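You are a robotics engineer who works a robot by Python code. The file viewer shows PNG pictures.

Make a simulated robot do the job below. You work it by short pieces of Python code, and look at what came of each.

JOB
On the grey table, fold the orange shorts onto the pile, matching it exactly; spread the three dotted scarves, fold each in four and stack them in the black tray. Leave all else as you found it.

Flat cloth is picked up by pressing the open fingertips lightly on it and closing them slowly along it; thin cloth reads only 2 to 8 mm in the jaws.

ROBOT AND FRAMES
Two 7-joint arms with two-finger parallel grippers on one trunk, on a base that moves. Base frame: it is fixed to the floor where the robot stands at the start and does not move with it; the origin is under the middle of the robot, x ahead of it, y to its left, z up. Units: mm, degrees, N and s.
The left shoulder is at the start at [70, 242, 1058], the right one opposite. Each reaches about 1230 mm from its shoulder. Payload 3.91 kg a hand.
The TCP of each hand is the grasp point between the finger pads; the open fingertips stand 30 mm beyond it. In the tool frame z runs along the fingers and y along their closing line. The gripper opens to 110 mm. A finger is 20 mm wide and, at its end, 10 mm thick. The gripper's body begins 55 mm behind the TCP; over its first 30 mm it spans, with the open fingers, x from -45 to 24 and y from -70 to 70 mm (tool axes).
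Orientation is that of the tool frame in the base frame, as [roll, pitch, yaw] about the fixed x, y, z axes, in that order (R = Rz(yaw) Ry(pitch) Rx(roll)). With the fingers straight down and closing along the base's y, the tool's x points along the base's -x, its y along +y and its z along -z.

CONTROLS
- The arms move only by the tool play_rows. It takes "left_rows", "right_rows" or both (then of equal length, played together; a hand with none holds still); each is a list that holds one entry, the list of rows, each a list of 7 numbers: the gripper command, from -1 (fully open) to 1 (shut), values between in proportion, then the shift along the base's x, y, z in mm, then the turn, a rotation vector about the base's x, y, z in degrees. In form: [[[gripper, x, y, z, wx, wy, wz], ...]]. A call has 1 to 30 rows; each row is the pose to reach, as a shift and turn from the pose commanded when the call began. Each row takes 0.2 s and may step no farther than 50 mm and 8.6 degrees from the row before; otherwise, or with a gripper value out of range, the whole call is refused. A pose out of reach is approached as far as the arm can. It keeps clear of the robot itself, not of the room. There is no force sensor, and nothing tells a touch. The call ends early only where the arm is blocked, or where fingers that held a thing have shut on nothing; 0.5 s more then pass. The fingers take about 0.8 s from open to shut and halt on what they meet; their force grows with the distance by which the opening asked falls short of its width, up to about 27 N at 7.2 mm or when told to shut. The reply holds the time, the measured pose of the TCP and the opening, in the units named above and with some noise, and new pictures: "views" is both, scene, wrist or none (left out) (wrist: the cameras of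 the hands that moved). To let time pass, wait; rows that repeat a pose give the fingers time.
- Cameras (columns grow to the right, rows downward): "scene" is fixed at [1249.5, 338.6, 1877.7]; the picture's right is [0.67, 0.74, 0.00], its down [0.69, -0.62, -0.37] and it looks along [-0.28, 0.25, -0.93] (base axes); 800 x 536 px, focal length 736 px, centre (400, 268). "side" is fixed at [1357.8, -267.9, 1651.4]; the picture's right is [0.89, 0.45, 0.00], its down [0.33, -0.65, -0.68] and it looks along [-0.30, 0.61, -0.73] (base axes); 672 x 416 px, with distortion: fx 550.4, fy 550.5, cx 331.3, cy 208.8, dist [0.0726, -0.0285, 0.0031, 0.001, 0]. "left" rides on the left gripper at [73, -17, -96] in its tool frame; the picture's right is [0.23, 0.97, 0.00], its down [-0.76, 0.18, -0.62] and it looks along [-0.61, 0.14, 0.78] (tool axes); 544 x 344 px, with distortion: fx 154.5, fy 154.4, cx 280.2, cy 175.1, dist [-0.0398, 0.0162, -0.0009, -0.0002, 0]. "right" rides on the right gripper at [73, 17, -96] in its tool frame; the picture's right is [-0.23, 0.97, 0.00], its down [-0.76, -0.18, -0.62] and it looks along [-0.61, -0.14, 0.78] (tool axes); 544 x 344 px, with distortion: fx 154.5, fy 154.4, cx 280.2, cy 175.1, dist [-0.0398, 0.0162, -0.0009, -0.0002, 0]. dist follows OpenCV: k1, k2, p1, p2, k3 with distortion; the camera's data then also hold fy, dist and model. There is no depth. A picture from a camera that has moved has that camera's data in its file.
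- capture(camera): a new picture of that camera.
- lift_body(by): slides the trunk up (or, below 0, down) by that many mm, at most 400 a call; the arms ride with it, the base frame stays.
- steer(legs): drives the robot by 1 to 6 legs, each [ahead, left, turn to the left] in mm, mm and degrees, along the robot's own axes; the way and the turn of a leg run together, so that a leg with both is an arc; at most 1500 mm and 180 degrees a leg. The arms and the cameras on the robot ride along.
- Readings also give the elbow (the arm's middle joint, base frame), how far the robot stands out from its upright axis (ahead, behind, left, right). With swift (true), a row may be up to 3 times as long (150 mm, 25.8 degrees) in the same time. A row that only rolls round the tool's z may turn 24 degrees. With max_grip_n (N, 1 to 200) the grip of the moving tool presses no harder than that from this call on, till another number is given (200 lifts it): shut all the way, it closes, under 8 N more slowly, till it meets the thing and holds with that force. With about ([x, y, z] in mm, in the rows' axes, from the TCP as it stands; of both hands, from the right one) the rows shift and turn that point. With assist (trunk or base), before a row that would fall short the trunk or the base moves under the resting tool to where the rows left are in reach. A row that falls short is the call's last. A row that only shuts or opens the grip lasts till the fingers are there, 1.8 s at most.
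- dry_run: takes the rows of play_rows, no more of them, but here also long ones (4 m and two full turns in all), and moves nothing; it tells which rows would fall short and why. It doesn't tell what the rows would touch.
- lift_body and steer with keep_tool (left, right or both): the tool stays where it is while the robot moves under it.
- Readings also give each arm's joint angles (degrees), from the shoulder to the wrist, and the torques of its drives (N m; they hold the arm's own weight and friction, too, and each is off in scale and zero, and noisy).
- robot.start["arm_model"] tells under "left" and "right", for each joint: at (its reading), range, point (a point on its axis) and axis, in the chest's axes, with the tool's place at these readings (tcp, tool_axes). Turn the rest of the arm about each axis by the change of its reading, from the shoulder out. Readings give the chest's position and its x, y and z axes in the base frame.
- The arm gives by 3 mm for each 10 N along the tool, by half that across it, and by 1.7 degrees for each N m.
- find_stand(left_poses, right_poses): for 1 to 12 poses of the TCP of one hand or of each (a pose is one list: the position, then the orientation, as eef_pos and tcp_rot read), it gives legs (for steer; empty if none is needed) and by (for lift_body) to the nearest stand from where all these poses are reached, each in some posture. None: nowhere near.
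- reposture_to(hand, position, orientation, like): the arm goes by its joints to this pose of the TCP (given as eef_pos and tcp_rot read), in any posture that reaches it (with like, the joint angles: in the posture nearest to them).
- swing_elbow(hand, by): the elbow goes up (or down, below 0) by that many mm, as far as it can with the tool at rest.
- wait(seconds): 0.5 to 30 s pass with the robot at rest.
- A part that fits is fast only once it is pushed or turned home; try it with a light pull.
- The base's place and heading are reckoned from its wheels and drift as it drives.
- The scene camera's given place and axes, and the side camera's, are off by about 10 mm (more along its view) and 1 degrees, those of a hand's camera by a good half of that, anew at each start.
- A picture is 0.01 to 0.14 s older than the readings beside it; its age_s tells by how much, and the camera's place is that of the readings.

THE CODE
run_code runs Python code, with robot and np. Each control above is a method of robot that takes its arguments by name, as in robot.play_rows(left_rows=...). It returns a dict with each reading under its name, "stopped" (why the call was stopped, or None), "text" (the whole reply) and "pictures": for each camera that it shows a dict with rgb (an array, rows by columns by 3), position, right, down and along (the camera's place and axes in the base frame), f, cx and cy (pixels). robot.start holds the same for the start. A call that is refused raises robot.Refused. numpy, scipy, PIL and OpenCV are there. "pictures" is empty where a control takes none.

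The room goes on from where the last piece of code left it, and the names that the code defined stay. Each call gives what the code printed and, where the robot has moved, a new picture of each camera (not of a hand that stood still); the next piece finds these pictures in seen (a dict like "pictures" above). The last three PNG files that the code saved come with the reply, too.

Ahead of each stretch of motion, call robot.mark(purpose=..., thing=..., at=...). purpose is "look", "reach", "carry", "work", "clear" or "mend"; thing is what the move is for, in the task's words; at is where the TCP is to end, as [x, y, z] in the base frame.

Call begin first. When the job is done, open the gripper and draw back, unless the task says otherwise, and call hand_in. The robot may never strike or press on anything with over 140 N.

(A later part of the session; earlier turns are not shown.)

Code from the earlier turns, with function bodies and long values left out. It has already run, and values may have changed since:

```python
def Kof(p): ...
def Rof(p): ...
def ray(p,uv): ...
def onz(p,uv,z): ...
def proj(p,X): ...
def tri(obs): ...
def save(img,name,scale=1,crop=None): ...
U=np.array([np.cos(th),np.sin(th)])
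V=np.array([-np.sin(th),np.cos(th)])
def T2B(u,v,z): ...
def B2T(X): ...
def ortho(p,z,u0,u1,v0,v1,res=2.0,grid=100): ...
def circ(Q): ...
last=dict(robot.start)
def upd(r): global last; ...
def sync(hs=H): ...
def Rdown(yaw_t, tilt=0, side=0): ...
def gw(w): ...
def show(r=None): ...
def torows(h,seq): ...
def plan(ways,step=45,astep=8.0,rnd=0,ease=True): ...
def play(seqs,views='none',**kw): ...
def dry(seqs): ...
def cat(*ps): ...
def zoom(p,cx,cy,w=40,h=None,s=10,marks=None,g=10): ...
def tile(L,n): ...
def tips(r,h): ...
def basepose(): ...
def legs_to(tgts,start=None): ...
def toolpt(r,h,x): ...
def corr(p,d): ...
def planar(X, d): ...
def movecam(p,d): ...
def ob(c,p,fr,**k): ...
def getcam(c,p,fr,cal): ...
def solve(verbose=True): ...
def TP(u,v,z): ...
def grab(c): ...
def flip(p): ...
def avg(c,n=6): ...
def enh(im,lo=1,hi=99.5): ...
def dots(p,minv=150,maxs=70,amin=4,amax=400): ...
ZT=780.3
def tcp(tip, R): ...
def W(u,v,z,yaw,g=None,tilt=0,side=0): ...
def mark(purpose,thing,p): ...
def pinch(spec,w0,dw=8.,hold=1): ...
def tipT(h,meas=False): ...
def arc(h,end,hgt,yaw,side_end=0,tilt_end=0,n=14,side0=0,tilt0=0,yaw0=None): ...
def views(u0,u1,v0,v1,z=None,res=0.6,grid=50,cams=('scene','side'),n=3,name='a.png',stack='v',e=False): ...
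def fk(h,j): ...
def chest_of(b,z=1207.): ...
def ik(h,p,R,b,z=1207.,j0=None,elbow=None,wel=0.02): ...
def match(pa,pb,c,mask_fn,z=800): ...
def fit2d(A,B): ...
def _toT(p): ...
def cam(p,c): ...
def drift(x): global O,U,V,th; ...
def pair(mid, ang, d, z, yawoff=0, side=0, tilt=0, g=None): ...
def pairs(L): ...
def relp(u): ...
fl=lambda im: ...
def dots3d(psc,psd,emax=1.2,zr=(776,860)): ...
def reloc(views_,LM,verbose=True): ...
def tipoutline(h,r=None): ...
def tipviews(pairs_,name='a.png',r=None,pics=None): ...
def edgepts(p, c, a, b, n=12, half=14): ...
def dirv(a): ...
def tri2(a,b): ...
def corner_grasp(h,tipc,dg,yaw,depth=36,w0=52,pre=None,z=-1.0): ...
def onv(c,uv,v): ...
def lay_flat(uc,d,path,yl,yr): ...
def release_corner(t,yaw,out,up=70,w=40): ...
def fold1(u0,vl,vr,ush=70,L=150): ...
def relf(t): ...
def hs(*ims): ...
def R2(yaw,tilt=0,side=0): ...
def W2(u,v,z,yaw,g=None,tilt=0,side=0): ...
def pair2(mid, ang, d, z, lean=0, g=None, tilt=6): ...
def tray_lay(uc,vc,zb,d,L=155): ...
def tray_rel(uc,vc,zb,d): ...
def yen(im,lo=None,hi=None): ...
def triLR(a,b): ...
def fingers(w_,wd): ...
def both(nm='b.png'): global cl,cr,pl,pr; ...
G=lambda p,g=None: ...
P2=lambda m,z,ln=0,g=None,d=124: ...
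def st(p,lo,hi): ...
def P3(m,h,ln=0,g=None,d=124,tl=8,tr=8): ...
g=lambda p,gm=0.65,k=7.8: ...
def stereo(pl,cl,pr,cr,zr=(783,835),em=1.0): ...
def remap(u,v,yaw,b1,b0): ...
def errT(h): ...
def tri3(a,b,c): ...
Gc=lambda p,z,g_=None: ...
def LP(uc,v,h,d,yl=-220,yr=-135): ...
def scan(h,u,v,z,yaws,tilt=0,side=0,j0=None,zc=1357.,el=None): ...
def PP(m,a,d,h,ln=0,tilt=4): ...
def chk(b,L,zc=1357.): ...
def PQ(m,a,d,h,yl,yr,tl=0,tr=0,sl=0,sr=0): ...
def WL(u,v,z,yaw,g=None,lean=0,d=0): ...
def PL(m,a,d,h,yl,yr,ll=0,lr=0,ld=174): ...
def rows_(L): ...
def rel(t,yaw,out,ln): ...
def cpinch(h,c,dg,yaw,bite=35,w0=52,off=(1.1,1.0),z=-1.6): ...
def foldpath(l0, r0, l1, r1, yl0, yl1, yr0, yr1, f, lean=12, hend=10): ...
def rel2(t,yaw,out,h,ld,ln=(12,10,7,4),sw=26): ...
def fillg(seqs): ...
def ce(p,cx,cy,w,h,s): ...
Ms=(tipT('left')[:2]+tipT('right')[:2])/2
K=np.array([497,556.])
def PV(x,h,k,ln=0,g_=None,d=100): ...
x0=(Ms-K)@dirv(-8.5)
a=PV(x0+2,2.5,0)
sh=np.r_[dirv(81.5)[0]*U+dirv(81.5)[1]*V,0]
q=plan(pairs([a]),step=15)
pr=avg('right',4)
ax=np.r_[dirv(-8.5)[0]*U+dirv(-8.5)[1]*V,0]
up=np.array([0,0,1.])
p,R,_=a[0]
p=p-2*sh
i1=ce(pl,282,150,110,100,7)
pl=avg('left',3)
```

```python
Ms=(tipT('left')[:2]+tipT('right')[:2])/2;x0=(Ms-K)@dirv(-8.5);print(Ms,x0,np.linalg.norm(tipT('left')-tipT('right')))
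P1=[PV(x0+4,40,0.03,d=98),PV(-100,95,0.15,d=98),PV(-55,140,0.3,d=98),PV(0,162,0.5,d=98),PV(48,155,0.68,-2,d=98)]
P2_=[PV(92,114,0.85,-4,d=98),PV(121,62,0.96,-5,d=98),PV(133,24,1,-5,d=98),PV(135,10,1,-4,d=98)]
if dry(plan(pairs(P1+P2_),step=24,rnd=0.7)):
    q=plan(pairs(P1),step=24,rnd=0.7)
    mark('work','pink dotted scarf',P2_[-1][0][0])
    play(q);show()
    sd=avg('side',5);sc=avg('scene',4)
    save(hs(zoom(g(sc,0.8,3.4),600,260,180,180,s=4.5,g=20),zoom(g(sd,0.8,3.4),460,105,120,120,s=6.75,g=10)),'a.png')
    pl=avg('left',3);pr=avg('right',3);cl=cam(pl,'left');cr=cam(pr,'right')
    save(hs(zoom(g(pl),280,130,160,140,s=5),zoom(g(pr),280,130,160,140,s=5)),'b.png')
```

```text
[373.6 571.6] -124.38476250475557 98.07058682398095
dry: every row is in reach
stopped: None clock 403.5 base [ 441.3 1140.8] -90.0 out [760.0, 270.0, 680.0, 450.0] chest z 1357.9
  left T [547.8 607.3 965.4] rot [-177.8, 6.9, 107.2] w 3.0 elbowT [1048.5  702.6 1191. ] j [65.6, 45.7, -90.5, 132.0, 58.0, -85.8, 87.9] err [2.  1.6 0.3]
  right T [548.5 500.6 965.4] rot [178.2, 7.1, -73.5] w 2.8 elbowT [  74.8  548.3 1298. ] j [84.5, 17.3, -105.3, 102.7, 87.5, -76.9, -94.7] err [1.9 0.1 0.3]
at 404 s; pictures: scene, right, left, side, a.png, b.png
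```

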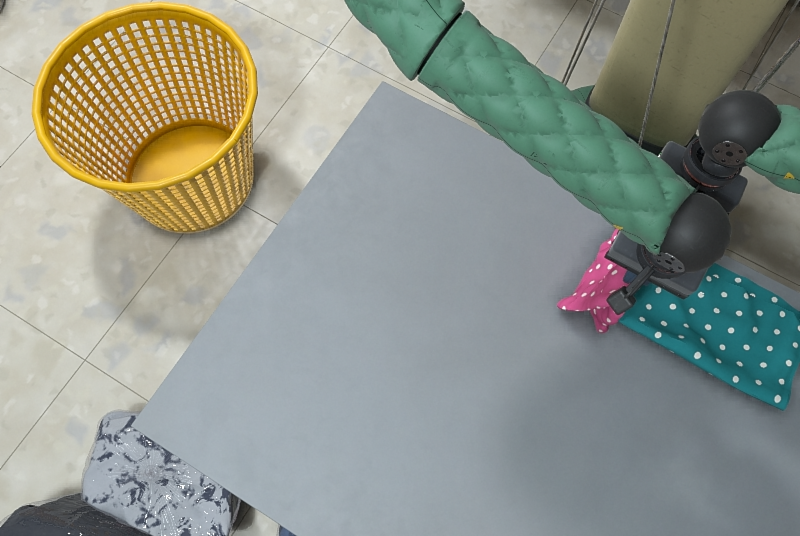

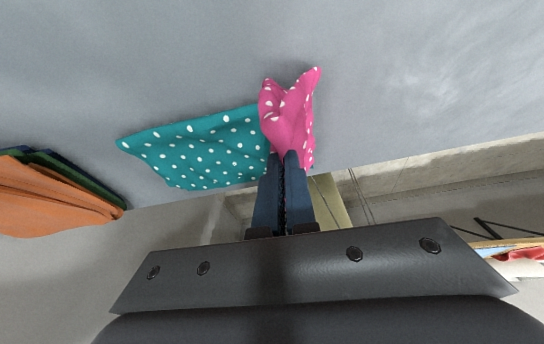

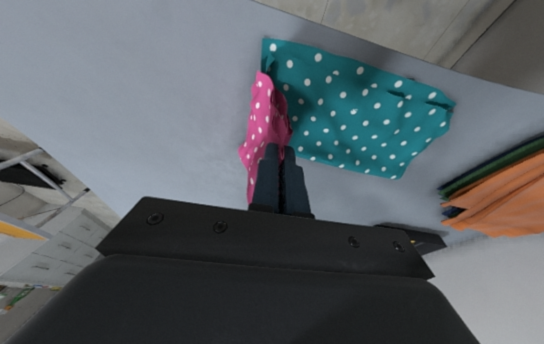

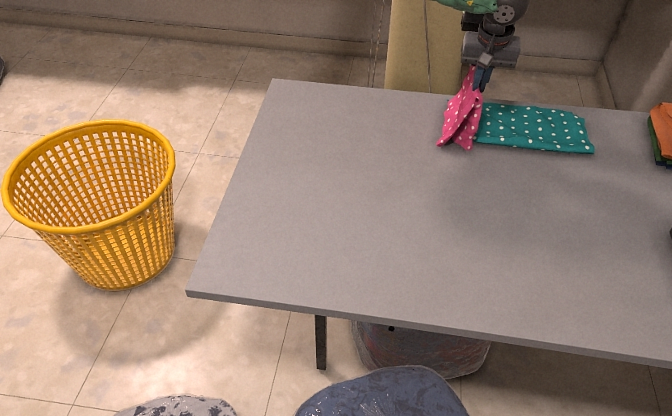

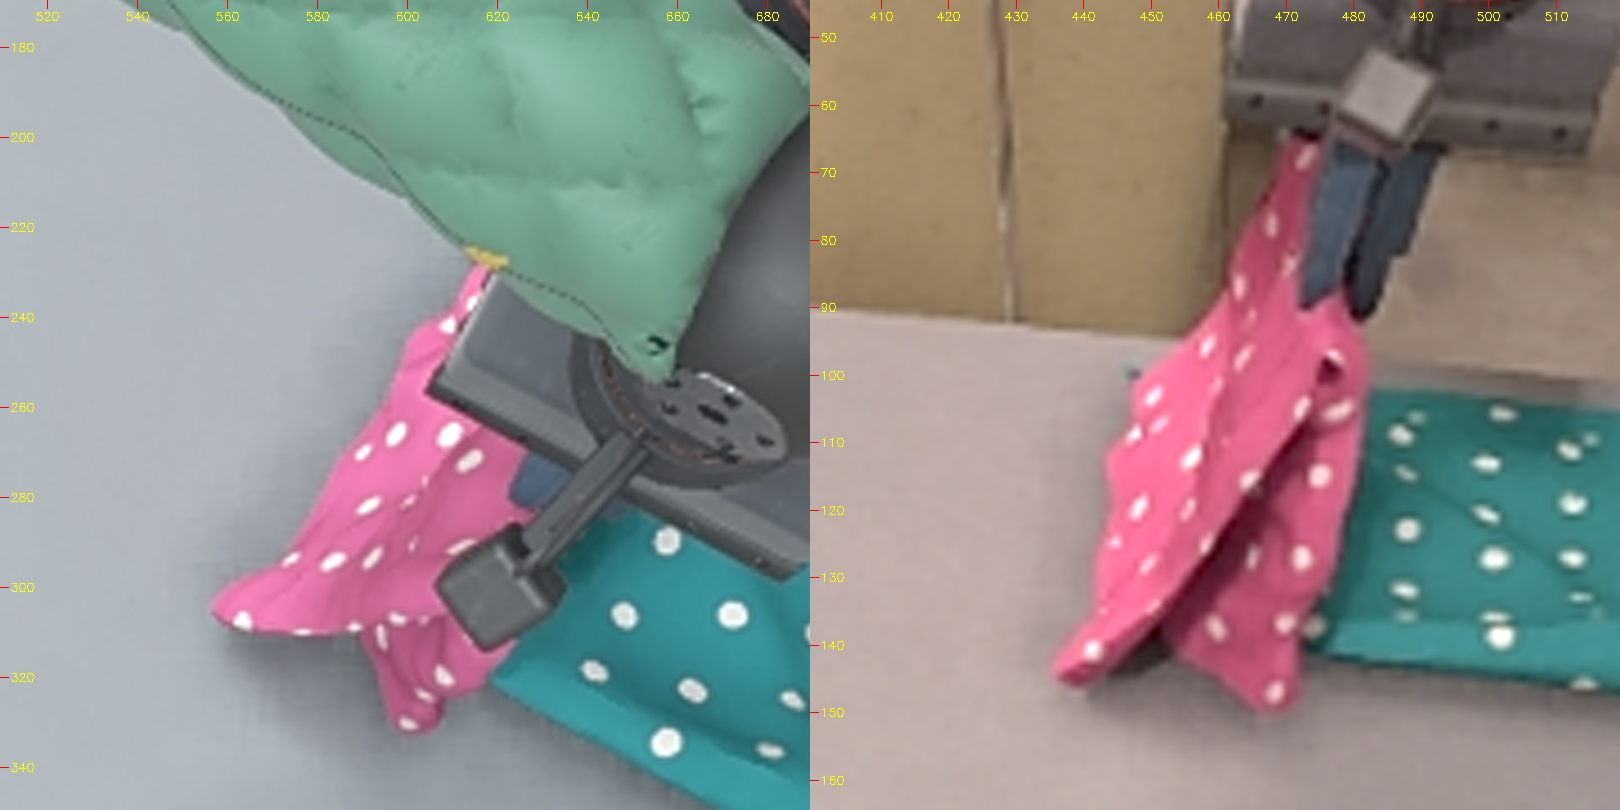

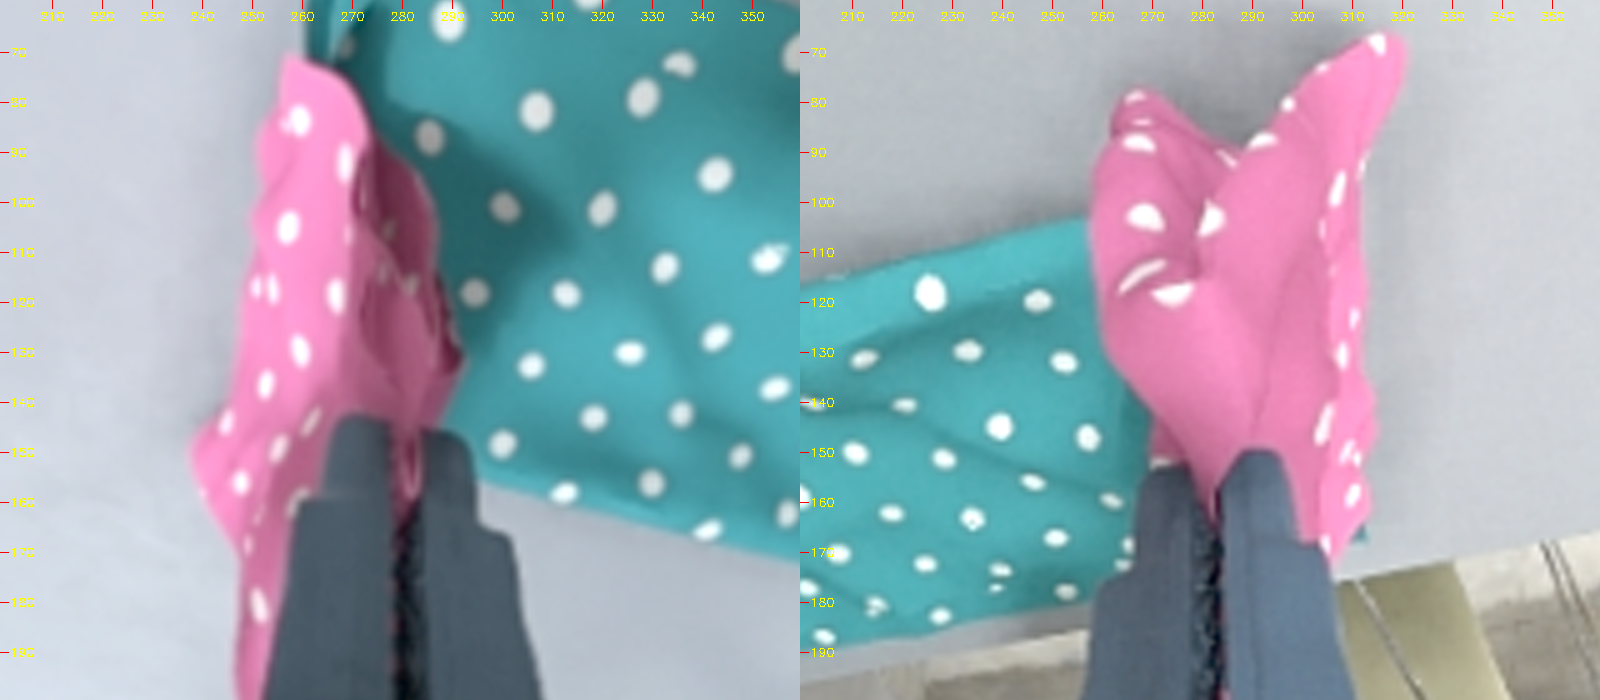

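```python
for n,a_,b_,c_ in[('inner dot',(600,330),(468.3,147),(267,79)),('outer dot',(563.5,307.5),(441.3,140.7),(315,68.3))]:
    print(n,tri3(a_,b_,c_))
print(triLR((238,150),(320,70)))
for px in[(256,71),(259,83)]: print([B2T(onz(cl,np.array(px,float),ZT+z)).round() for z in(10,25,40)])
```

```text
inner dot (array([555.7, 470.9, 791.1]), array([1.2, 1.4, 2. ]))
outer dot (array([490.2, 470.1, 803.6]), array([1.3, 1.4, 2.5]))
(array([478.3, 478.8, 788.5]), np.float64(0.0))
[array([498., 632., 790.]), array([500., 635., 805.]), array([502., 639., 820.])]
[array([504., 617., 790.]), array([506., 621., 805.]), array([508., 626., 820.])]
at 404 s; pictures: none, as the robot has not moved
```

```python
P3_=[PV(22,169,0.68,-2,d=98),PV(-14,166,0.68,-3,d=98),PV(-13,153,0.7,-4,d=98)]
P4_=[PV(15,147,0.74,-5,d=98),PV(50,134,0.8,-6,d=98),PV(88,102,0.88,-7,d=98),PV(120,57,0.96,-7,d=98),PV(133,26,1,-6,d=98)]
qa=plan(pairs(P3_),step=14,rnd=0.5);
mark('work','pink dotted scarf',P2_[-1][0][0])
play(qa)
sd=avg('side',2);i1=zoom(g(sd,0.8,3.4),450,110,120,120,s=6,g=10)
play(plan(pairs(P4_),step=18,rnd=0.6));show()
sd=avg('side',5);sc=avg('scene',4)
save(hs(i1,zoom(g(sd,0.8,3.4),485,115,120,120,s=6,g=10)),'a.png')
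pl=avg('left',3);pr=avg('right',3);cl=cam(pl,'left');cr=cam(pr,'right')
save(np.vstack([g(pl)[:260],g(pr)[:260]]),'b.png',2)
save(hs(ortho(dict(cl,rgb=g(pl)),ZT+10,440,740,420,700,0.4,20),ortho(dict(cr,rgb=g(pr)),ZT+10,440,740,420,700,0.4,20)),'c.png')
```

```text
stopped: None clock 409.3 base [ 441.3 1140.7] -90.0 out [740.0, 270.0, 750.0, 320.0] chest z 1357.4
  left T [630.5 618.4 835.6] rot [-174.0, 6.6, 112.0] w 3.0 elbowT [1106.4  789.8 1161. ] j [55.4, 54.7, -94.1, 126.6, 47.3, -70.5, 84.0] err [ 1.9  1.5 -0.3]
  right T [639.9 512.9 836.2] rot [173.8, 6.9, -69.5] w 2.8 elbowT [ 197.3  546.8 1221. ] j [76.7, 4.1, -110.5, 88.0, 82.4, -75.4, -97.6] err [2.3 1.  0.3]
at 409 s; pictures: scene, right, left, side, a.png, b.png, c.png
```

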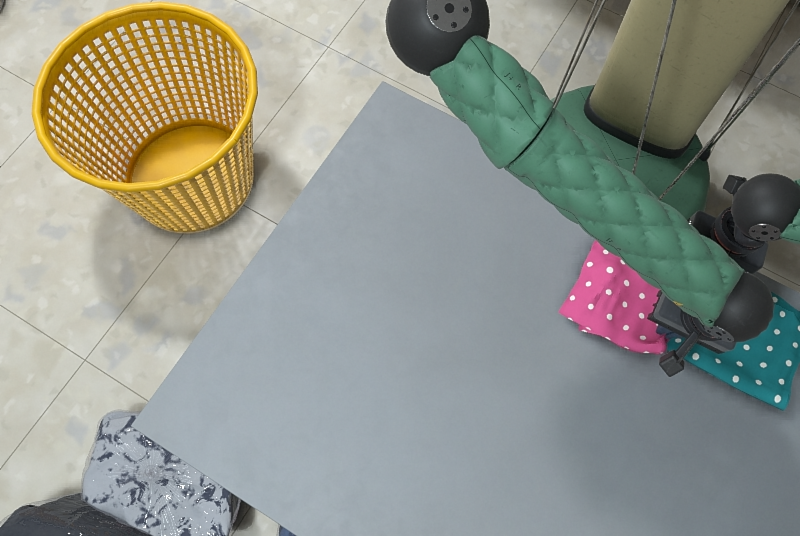

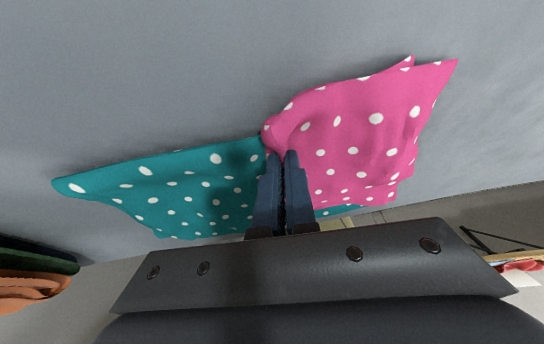

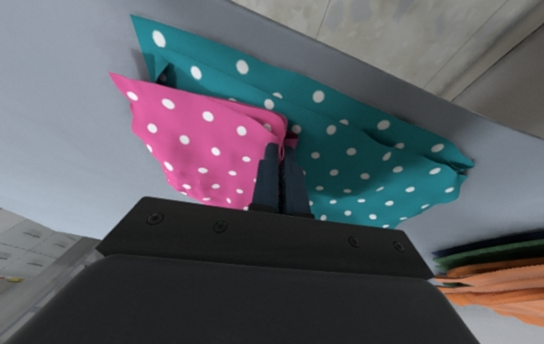

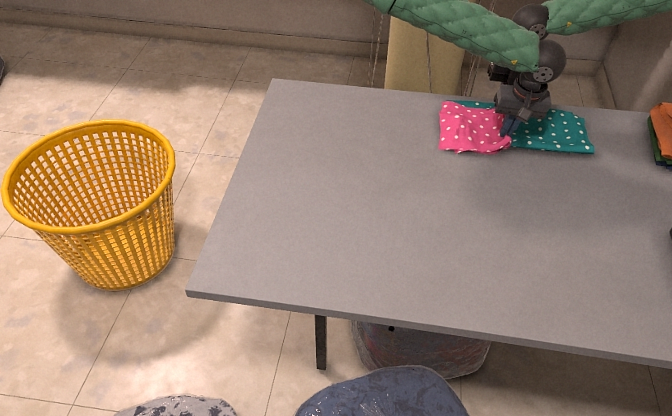

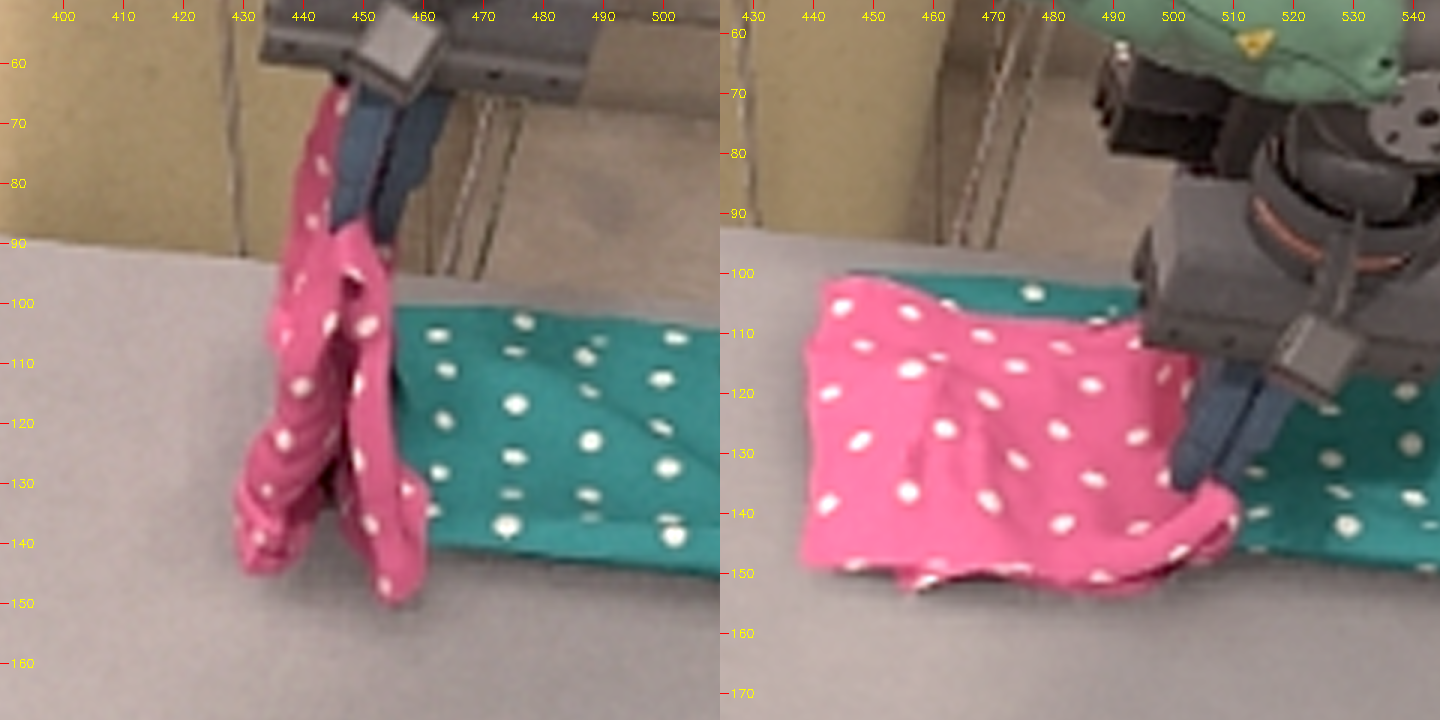

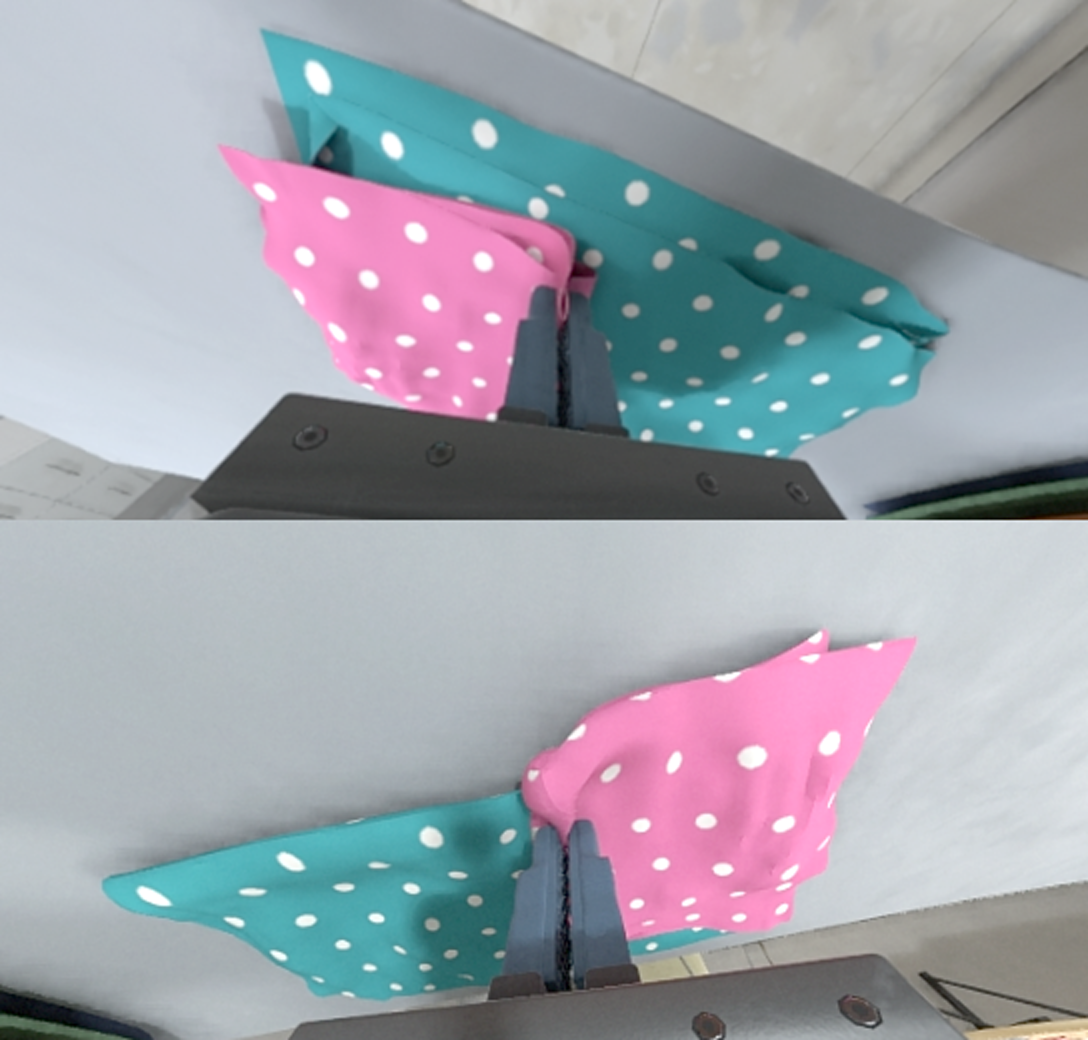

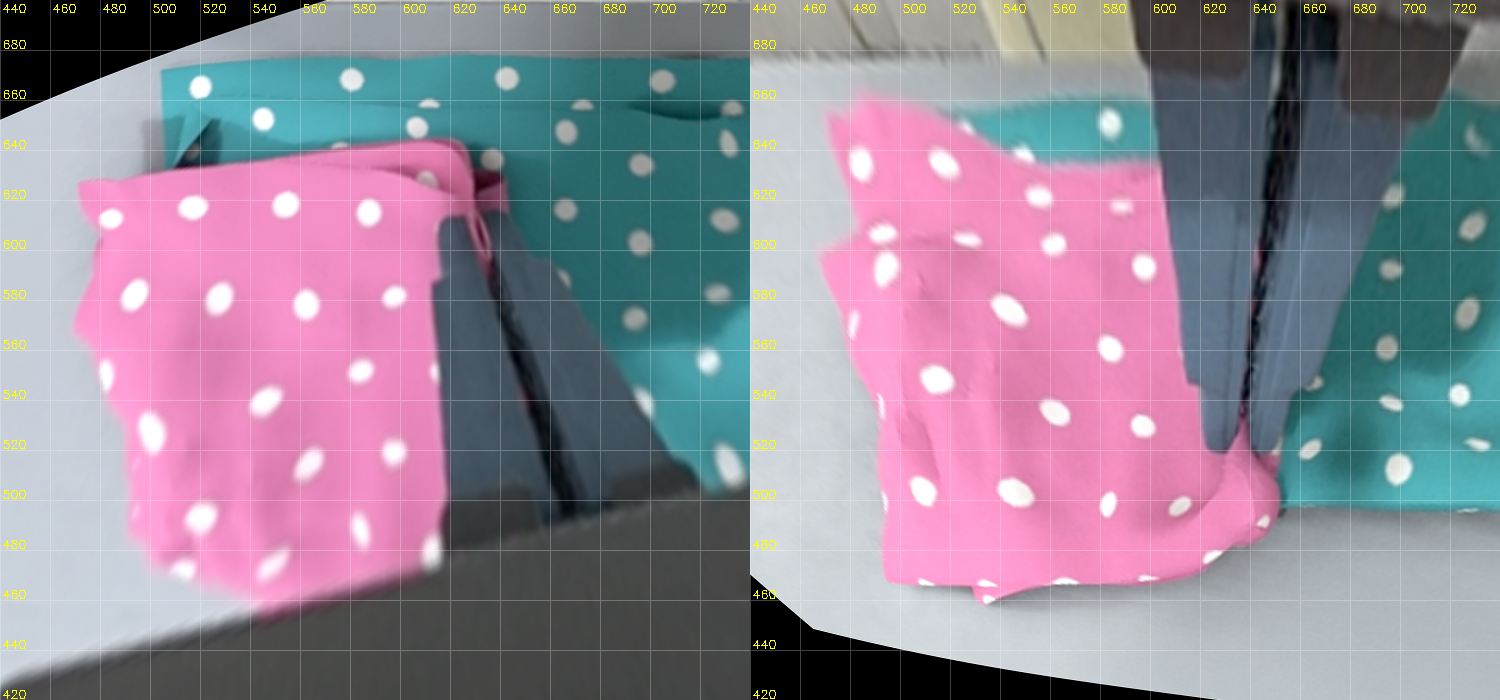

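```python
print(tipT('left'),tipT('right'))
AA=89.5;eA=dirv(AA-90)
def PG(x,h,ln,g_=None,a=AA,d=98,v=565.0): return pair2((x-2.0,v),a,d,ZT+h,ln,g_,7)
q=plan(pairs([PG(642,15,-5,a=92),PG(648,9,-4)]),step=9)
mark('work','pink dotted scarf',q['left'][-1][0])
play(q)
xs=646.5
mark('reach','teal dotted scarf',PG(xs+27,2.4,-3.1)[0][0])
play(pairs([PG(xs+9,9,-3.5,gw(18)),PG(xs+18,9,-3.3,gw(36)),PG(xs+27,9,-3.1,gw(54)),PG(xs+27,8,-3.1,gw(54))]))
show()
pl=avg('left',3);pr=avg('right',3);cl=cam(pl,'left');cr=cam(pr,'right')
save(np.vstack([g(pl)[:260],g(pr)[:260]]),'b.png',2)
sd=avg('side',5);save(zoom(g(sd,0.8,3.4),520,125,180,90,s=8,g=10),'a.png')
```

```text
[625.5 613.6 806.3] [634.  515.9 806.3]
stopped: None clock 412.3 base [ 441.3 1140.7] -90.0 out [740.0, 270.0, 770.0, 320.0] chest z 1357.1
  left T [675.1 618.7 818.9] rot [-176.8, 7.0, 106.3] w 53.8 elbowT [1126.9  809.9 1178. ] j [56.2, 58.1, -96.5, 125.5, 46.9, -68.4, 75.9] err [1.1 1.4 0.9]
  right T [674.3 511.5 818.5] rot [176.8, 7.3, -74.7] w 54.0 elbowT [ 217.3  554.5 1196. ] j [73.9, 2.0, -108.8, 83.9, 82.0, -73.1, -94.2] err [ 1.8 -0.4  0.5]
at 412 s; pictures: scene, right, left, side, b.png, a.png
```

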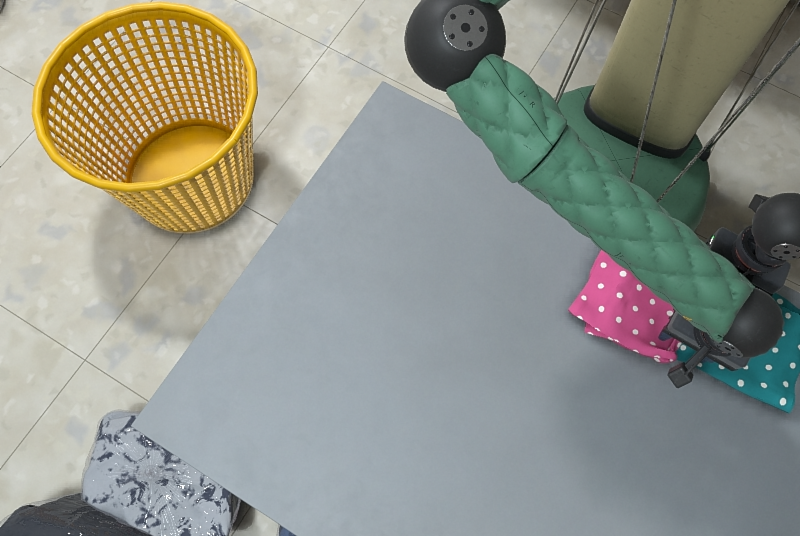

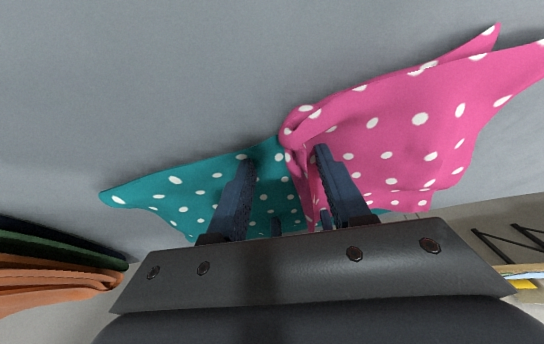

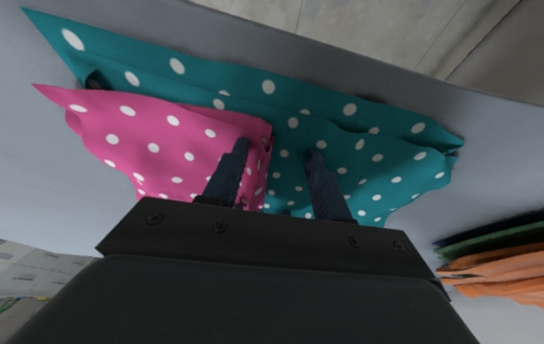

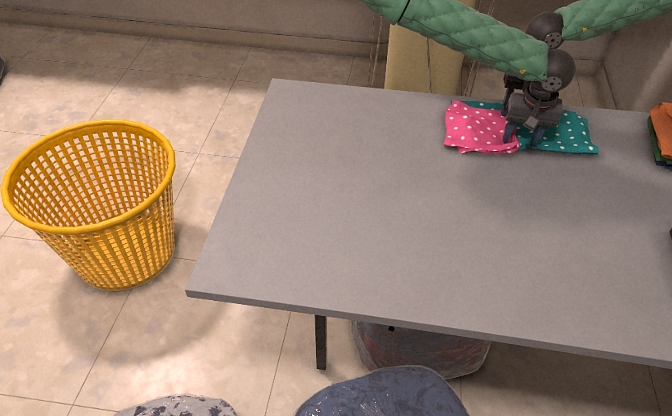

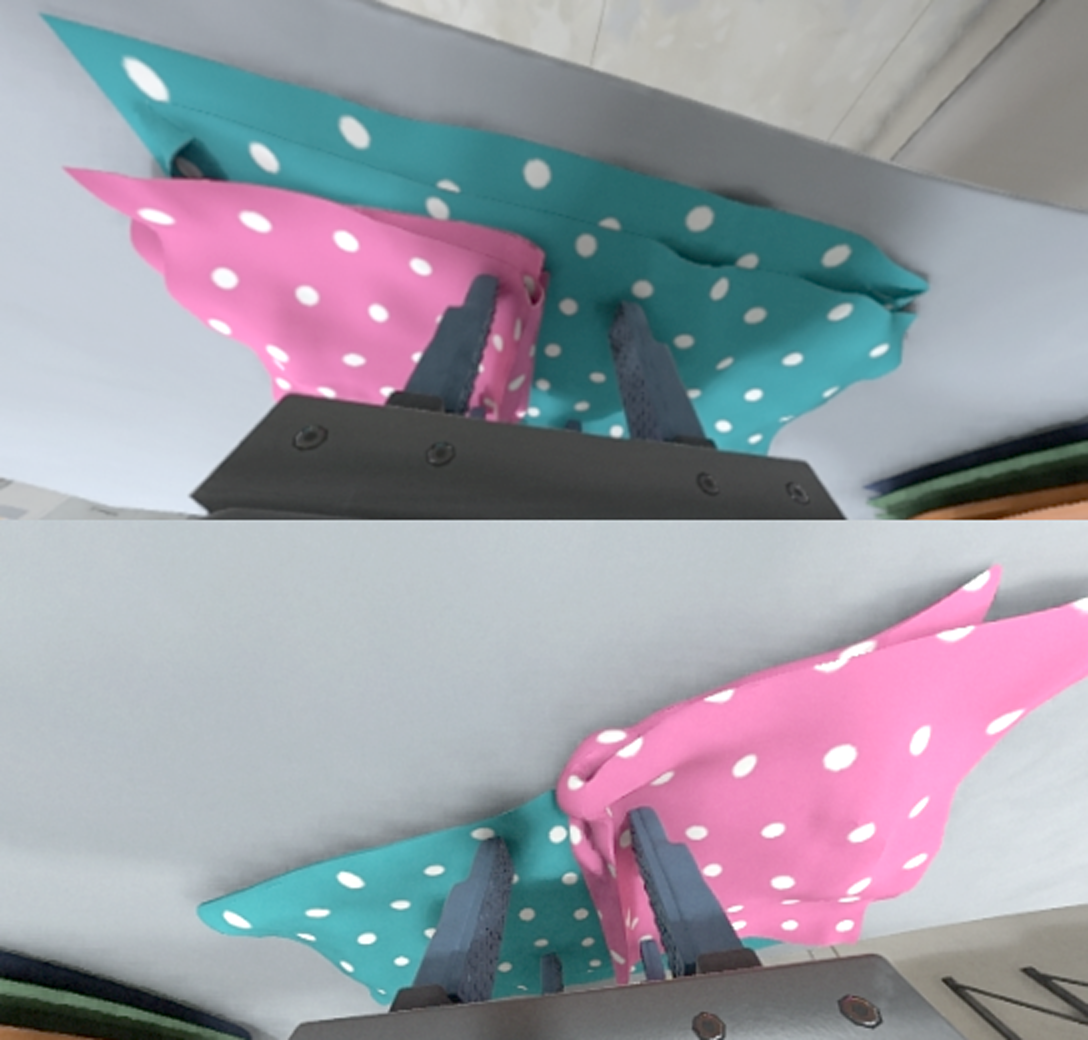

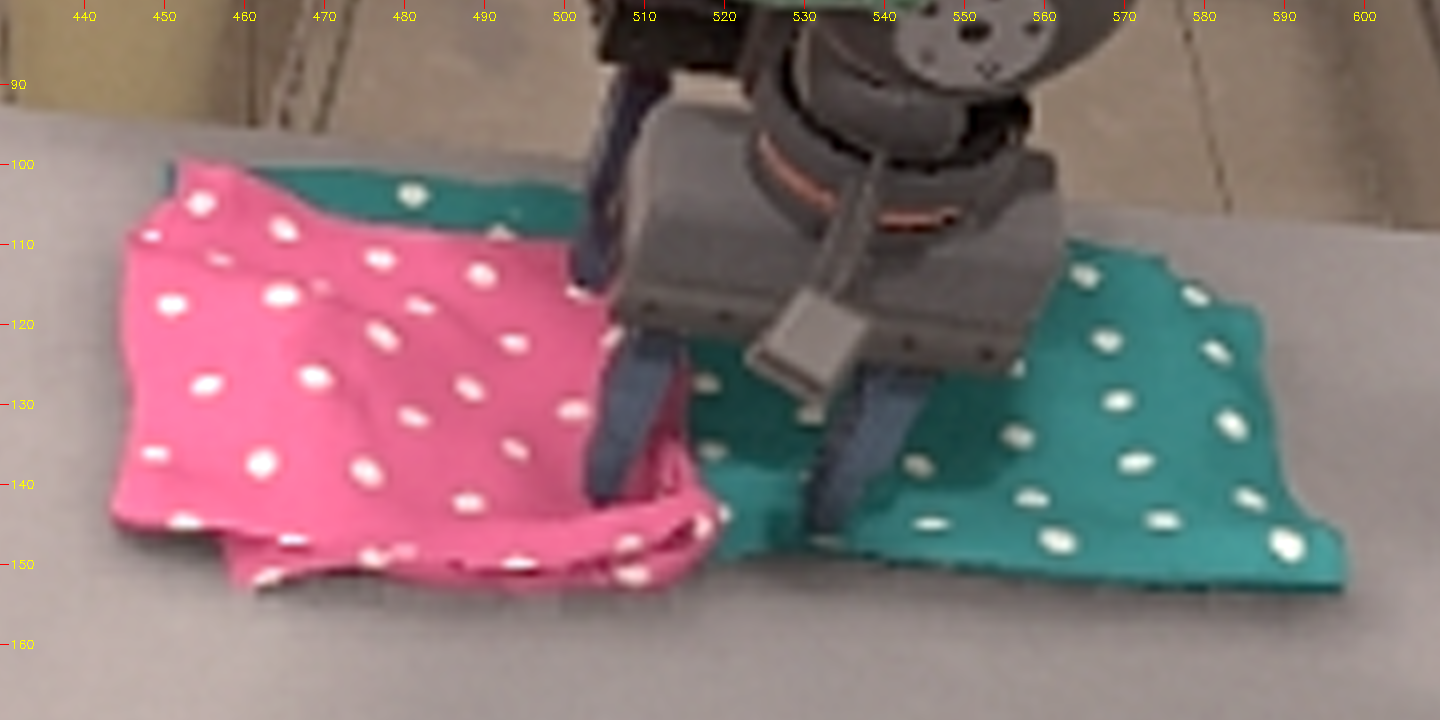

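```python
sc=avg('scene',4)
save(np.vstack([ortho(dict(cl,rgb=g(pl)),ZT+4,460,900,560,700,0.35,20),ortho(dict(cr,rgb=g(pr)),ZT+8,460,900,440,600,0.35,20),ortho(cam(sd,'side'),ZT+6,460,900,440,700,0.35,20)]),'a.png')
```

```text
at 412 s; pictures: a.png
```

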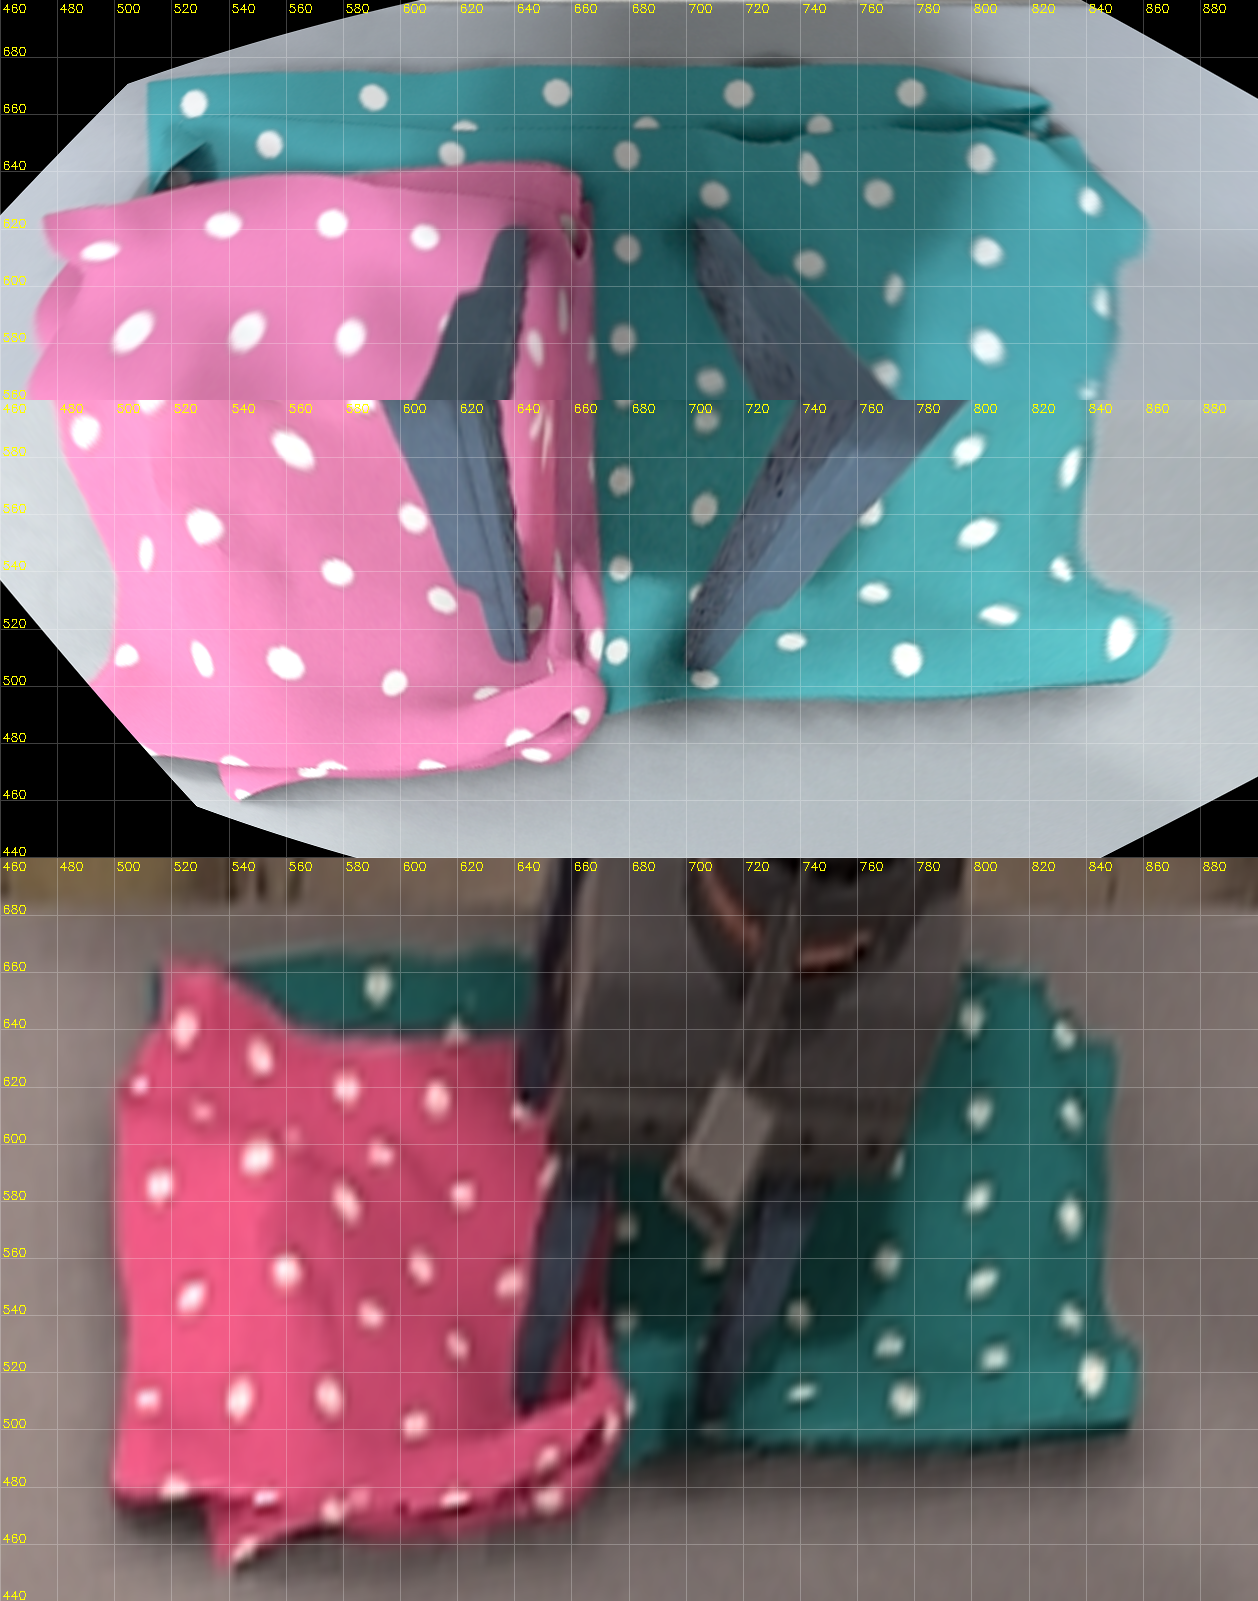

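```python
lw=lambda w:-np.degrees(np.arctan(3.5/(w+10)))
mark('reach','teal dotted scarf',PG(xs+4,2.4,-9)[0][0])
play(pairs([PG(xs+34,8,lw(68),gw(68)),PG(xs+34,6,lw(68),gw(68)),PG(xs+34,2.4,lw(68),gw(68))]))
print(errT('left'),errT('right'),last['left_grip_width'],last['right_grip_width'])
pl=avg('left',2);pr=avg('right',2);i1=hs(zoom(g(pl),280,150,160,110,s=4.5),zoom(g(pr),280,160,160,110,s=4.5))
save(i1,'a.png')
```

```text
[1.3 1.1 2. ] [ 2.4 -0.3  2.3] 68.0 68.0
at 413 s; pictures: scene, right, left, side, a.png
```

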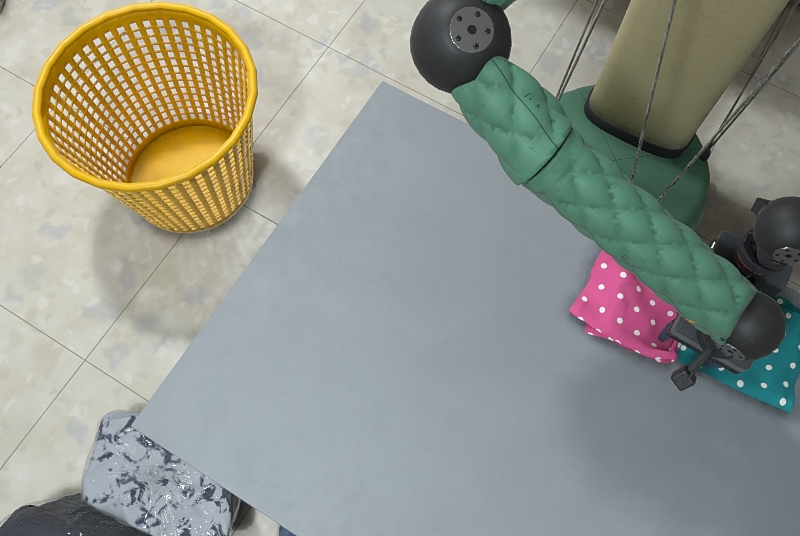

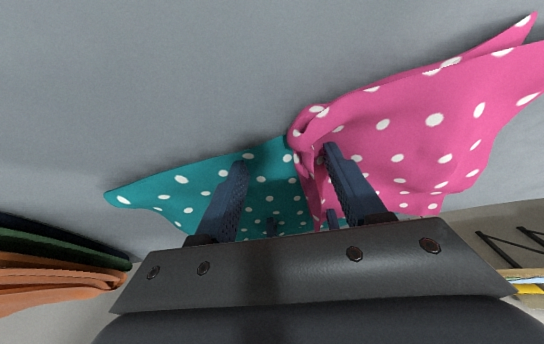

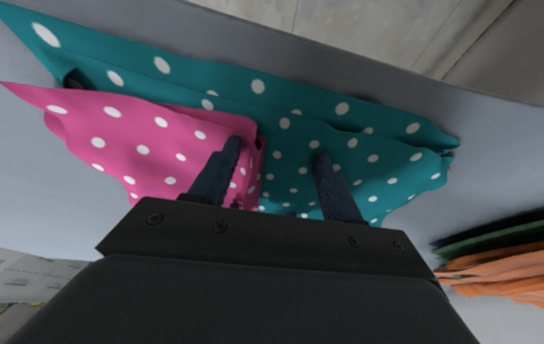

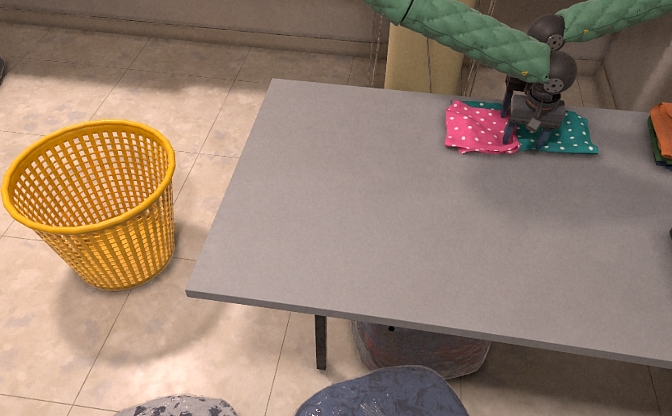

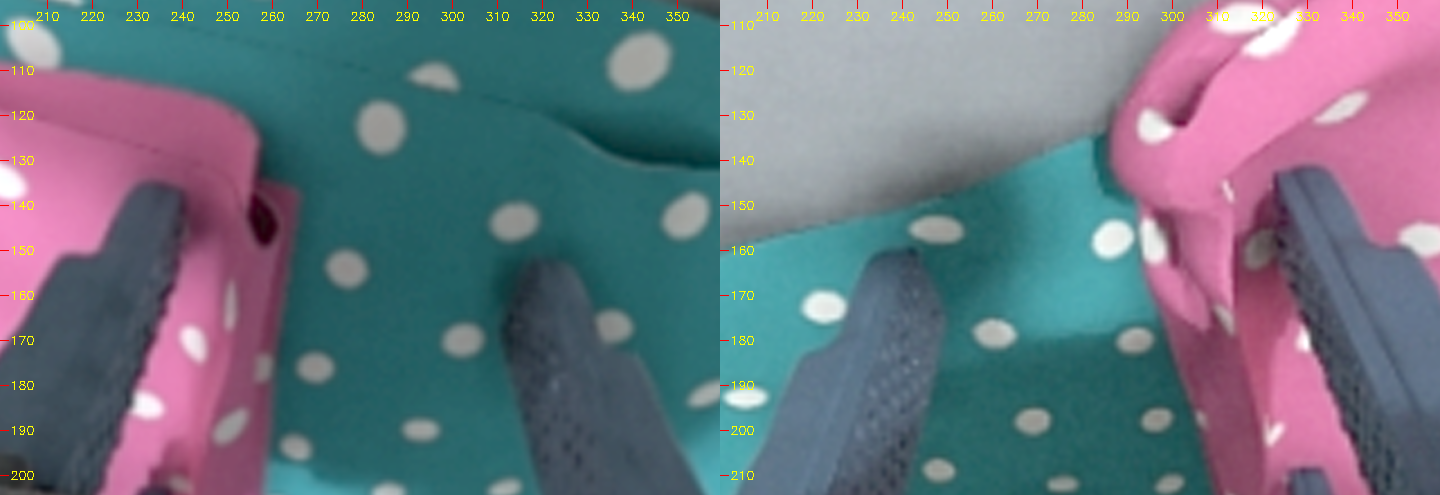

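```python
play(pairs([PG(xs+w/2,2.0,lw(w),gw(w)) for w in(61,54,47,40)]))
pl=avg('left',2);pr=avg('right',2);i1=hs(zoom(g(pl),280,150,160,110,s=4.5),zoom(g(pr),280,160,160,110,s=4.5))
print(errT('left'),errT('right'),last['left_grip_width'],last['right_grip_width'])
save(i1,'a.png')
```

```text
[2.7 1.1 2.4] [2.9 0.1 2.5] 40.4 40.2
at 415 s; pictures: scene, right, left, side, a.png
```

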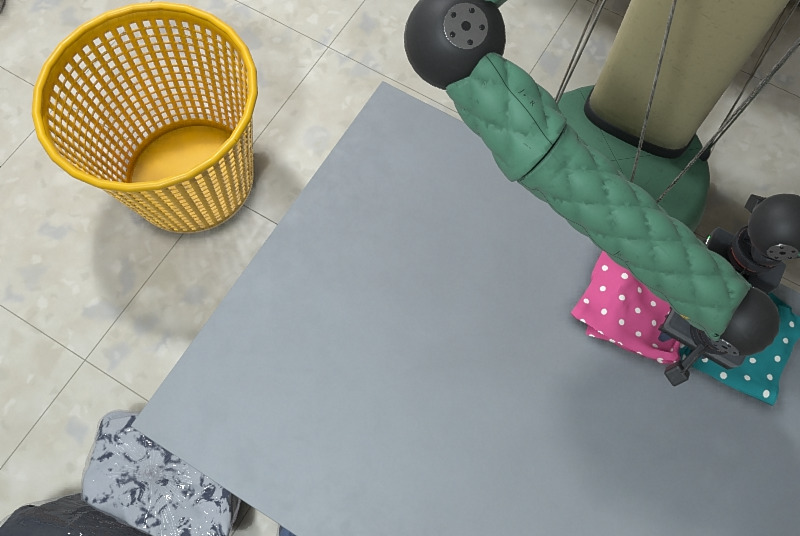

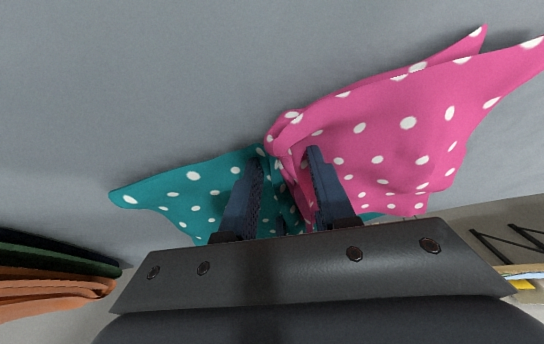

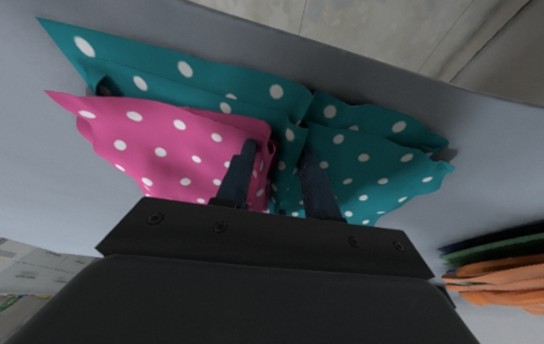

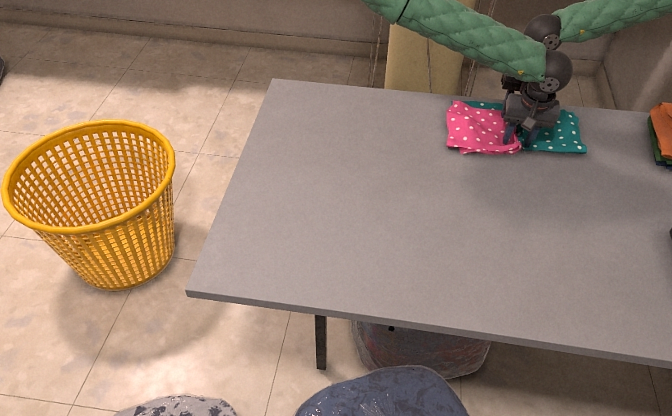

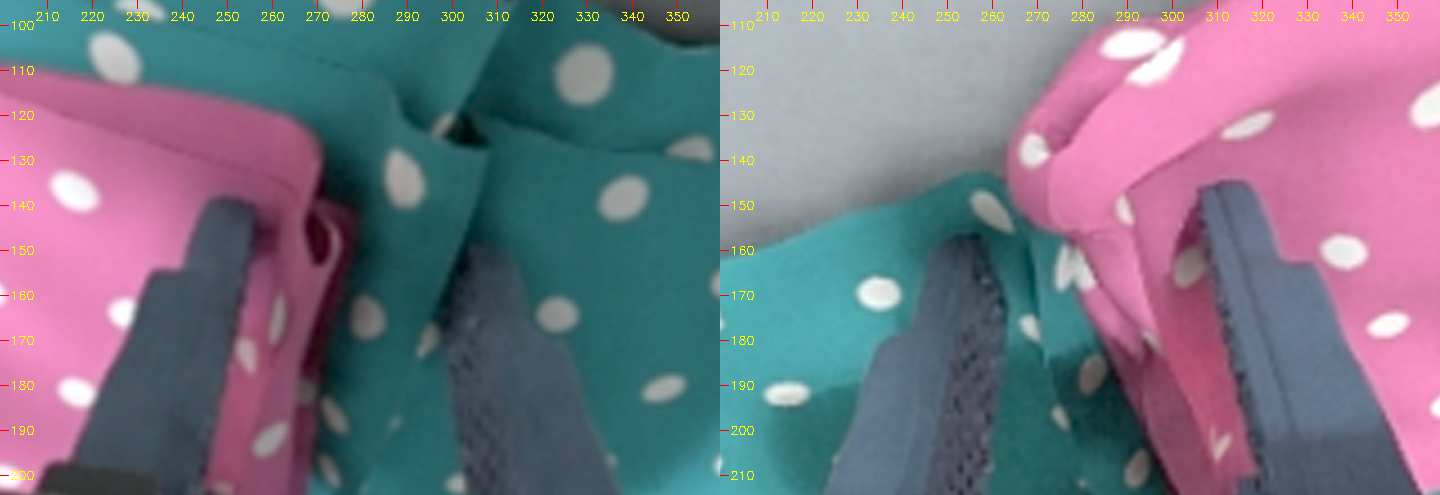

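```python
play(pairs([PG(xs+w/2,2.0,lw(w),gw(w)) for w in(33,26,19)]+[PG(xs+5,2.2,-8.5,1.0)]*2))
pl=avg('left',4);pr=avg('right',4);cl=cam(pl,'left');cr=cam(pr,'right')
print(errT('left'),errT('right'),last['left_grip_width'],last['right_grip_width'])
save(hs(ce(pl,282,150,110,100,7),ce(pr,282,150,110,100,7)).astype(np.uint8),'a.png')
```

```text
[2.5 0.1 2.2] [4.5 0.4 4.4] 4.4 8.0
at 416 s; pictures: scene, right, left, side, a.png
```

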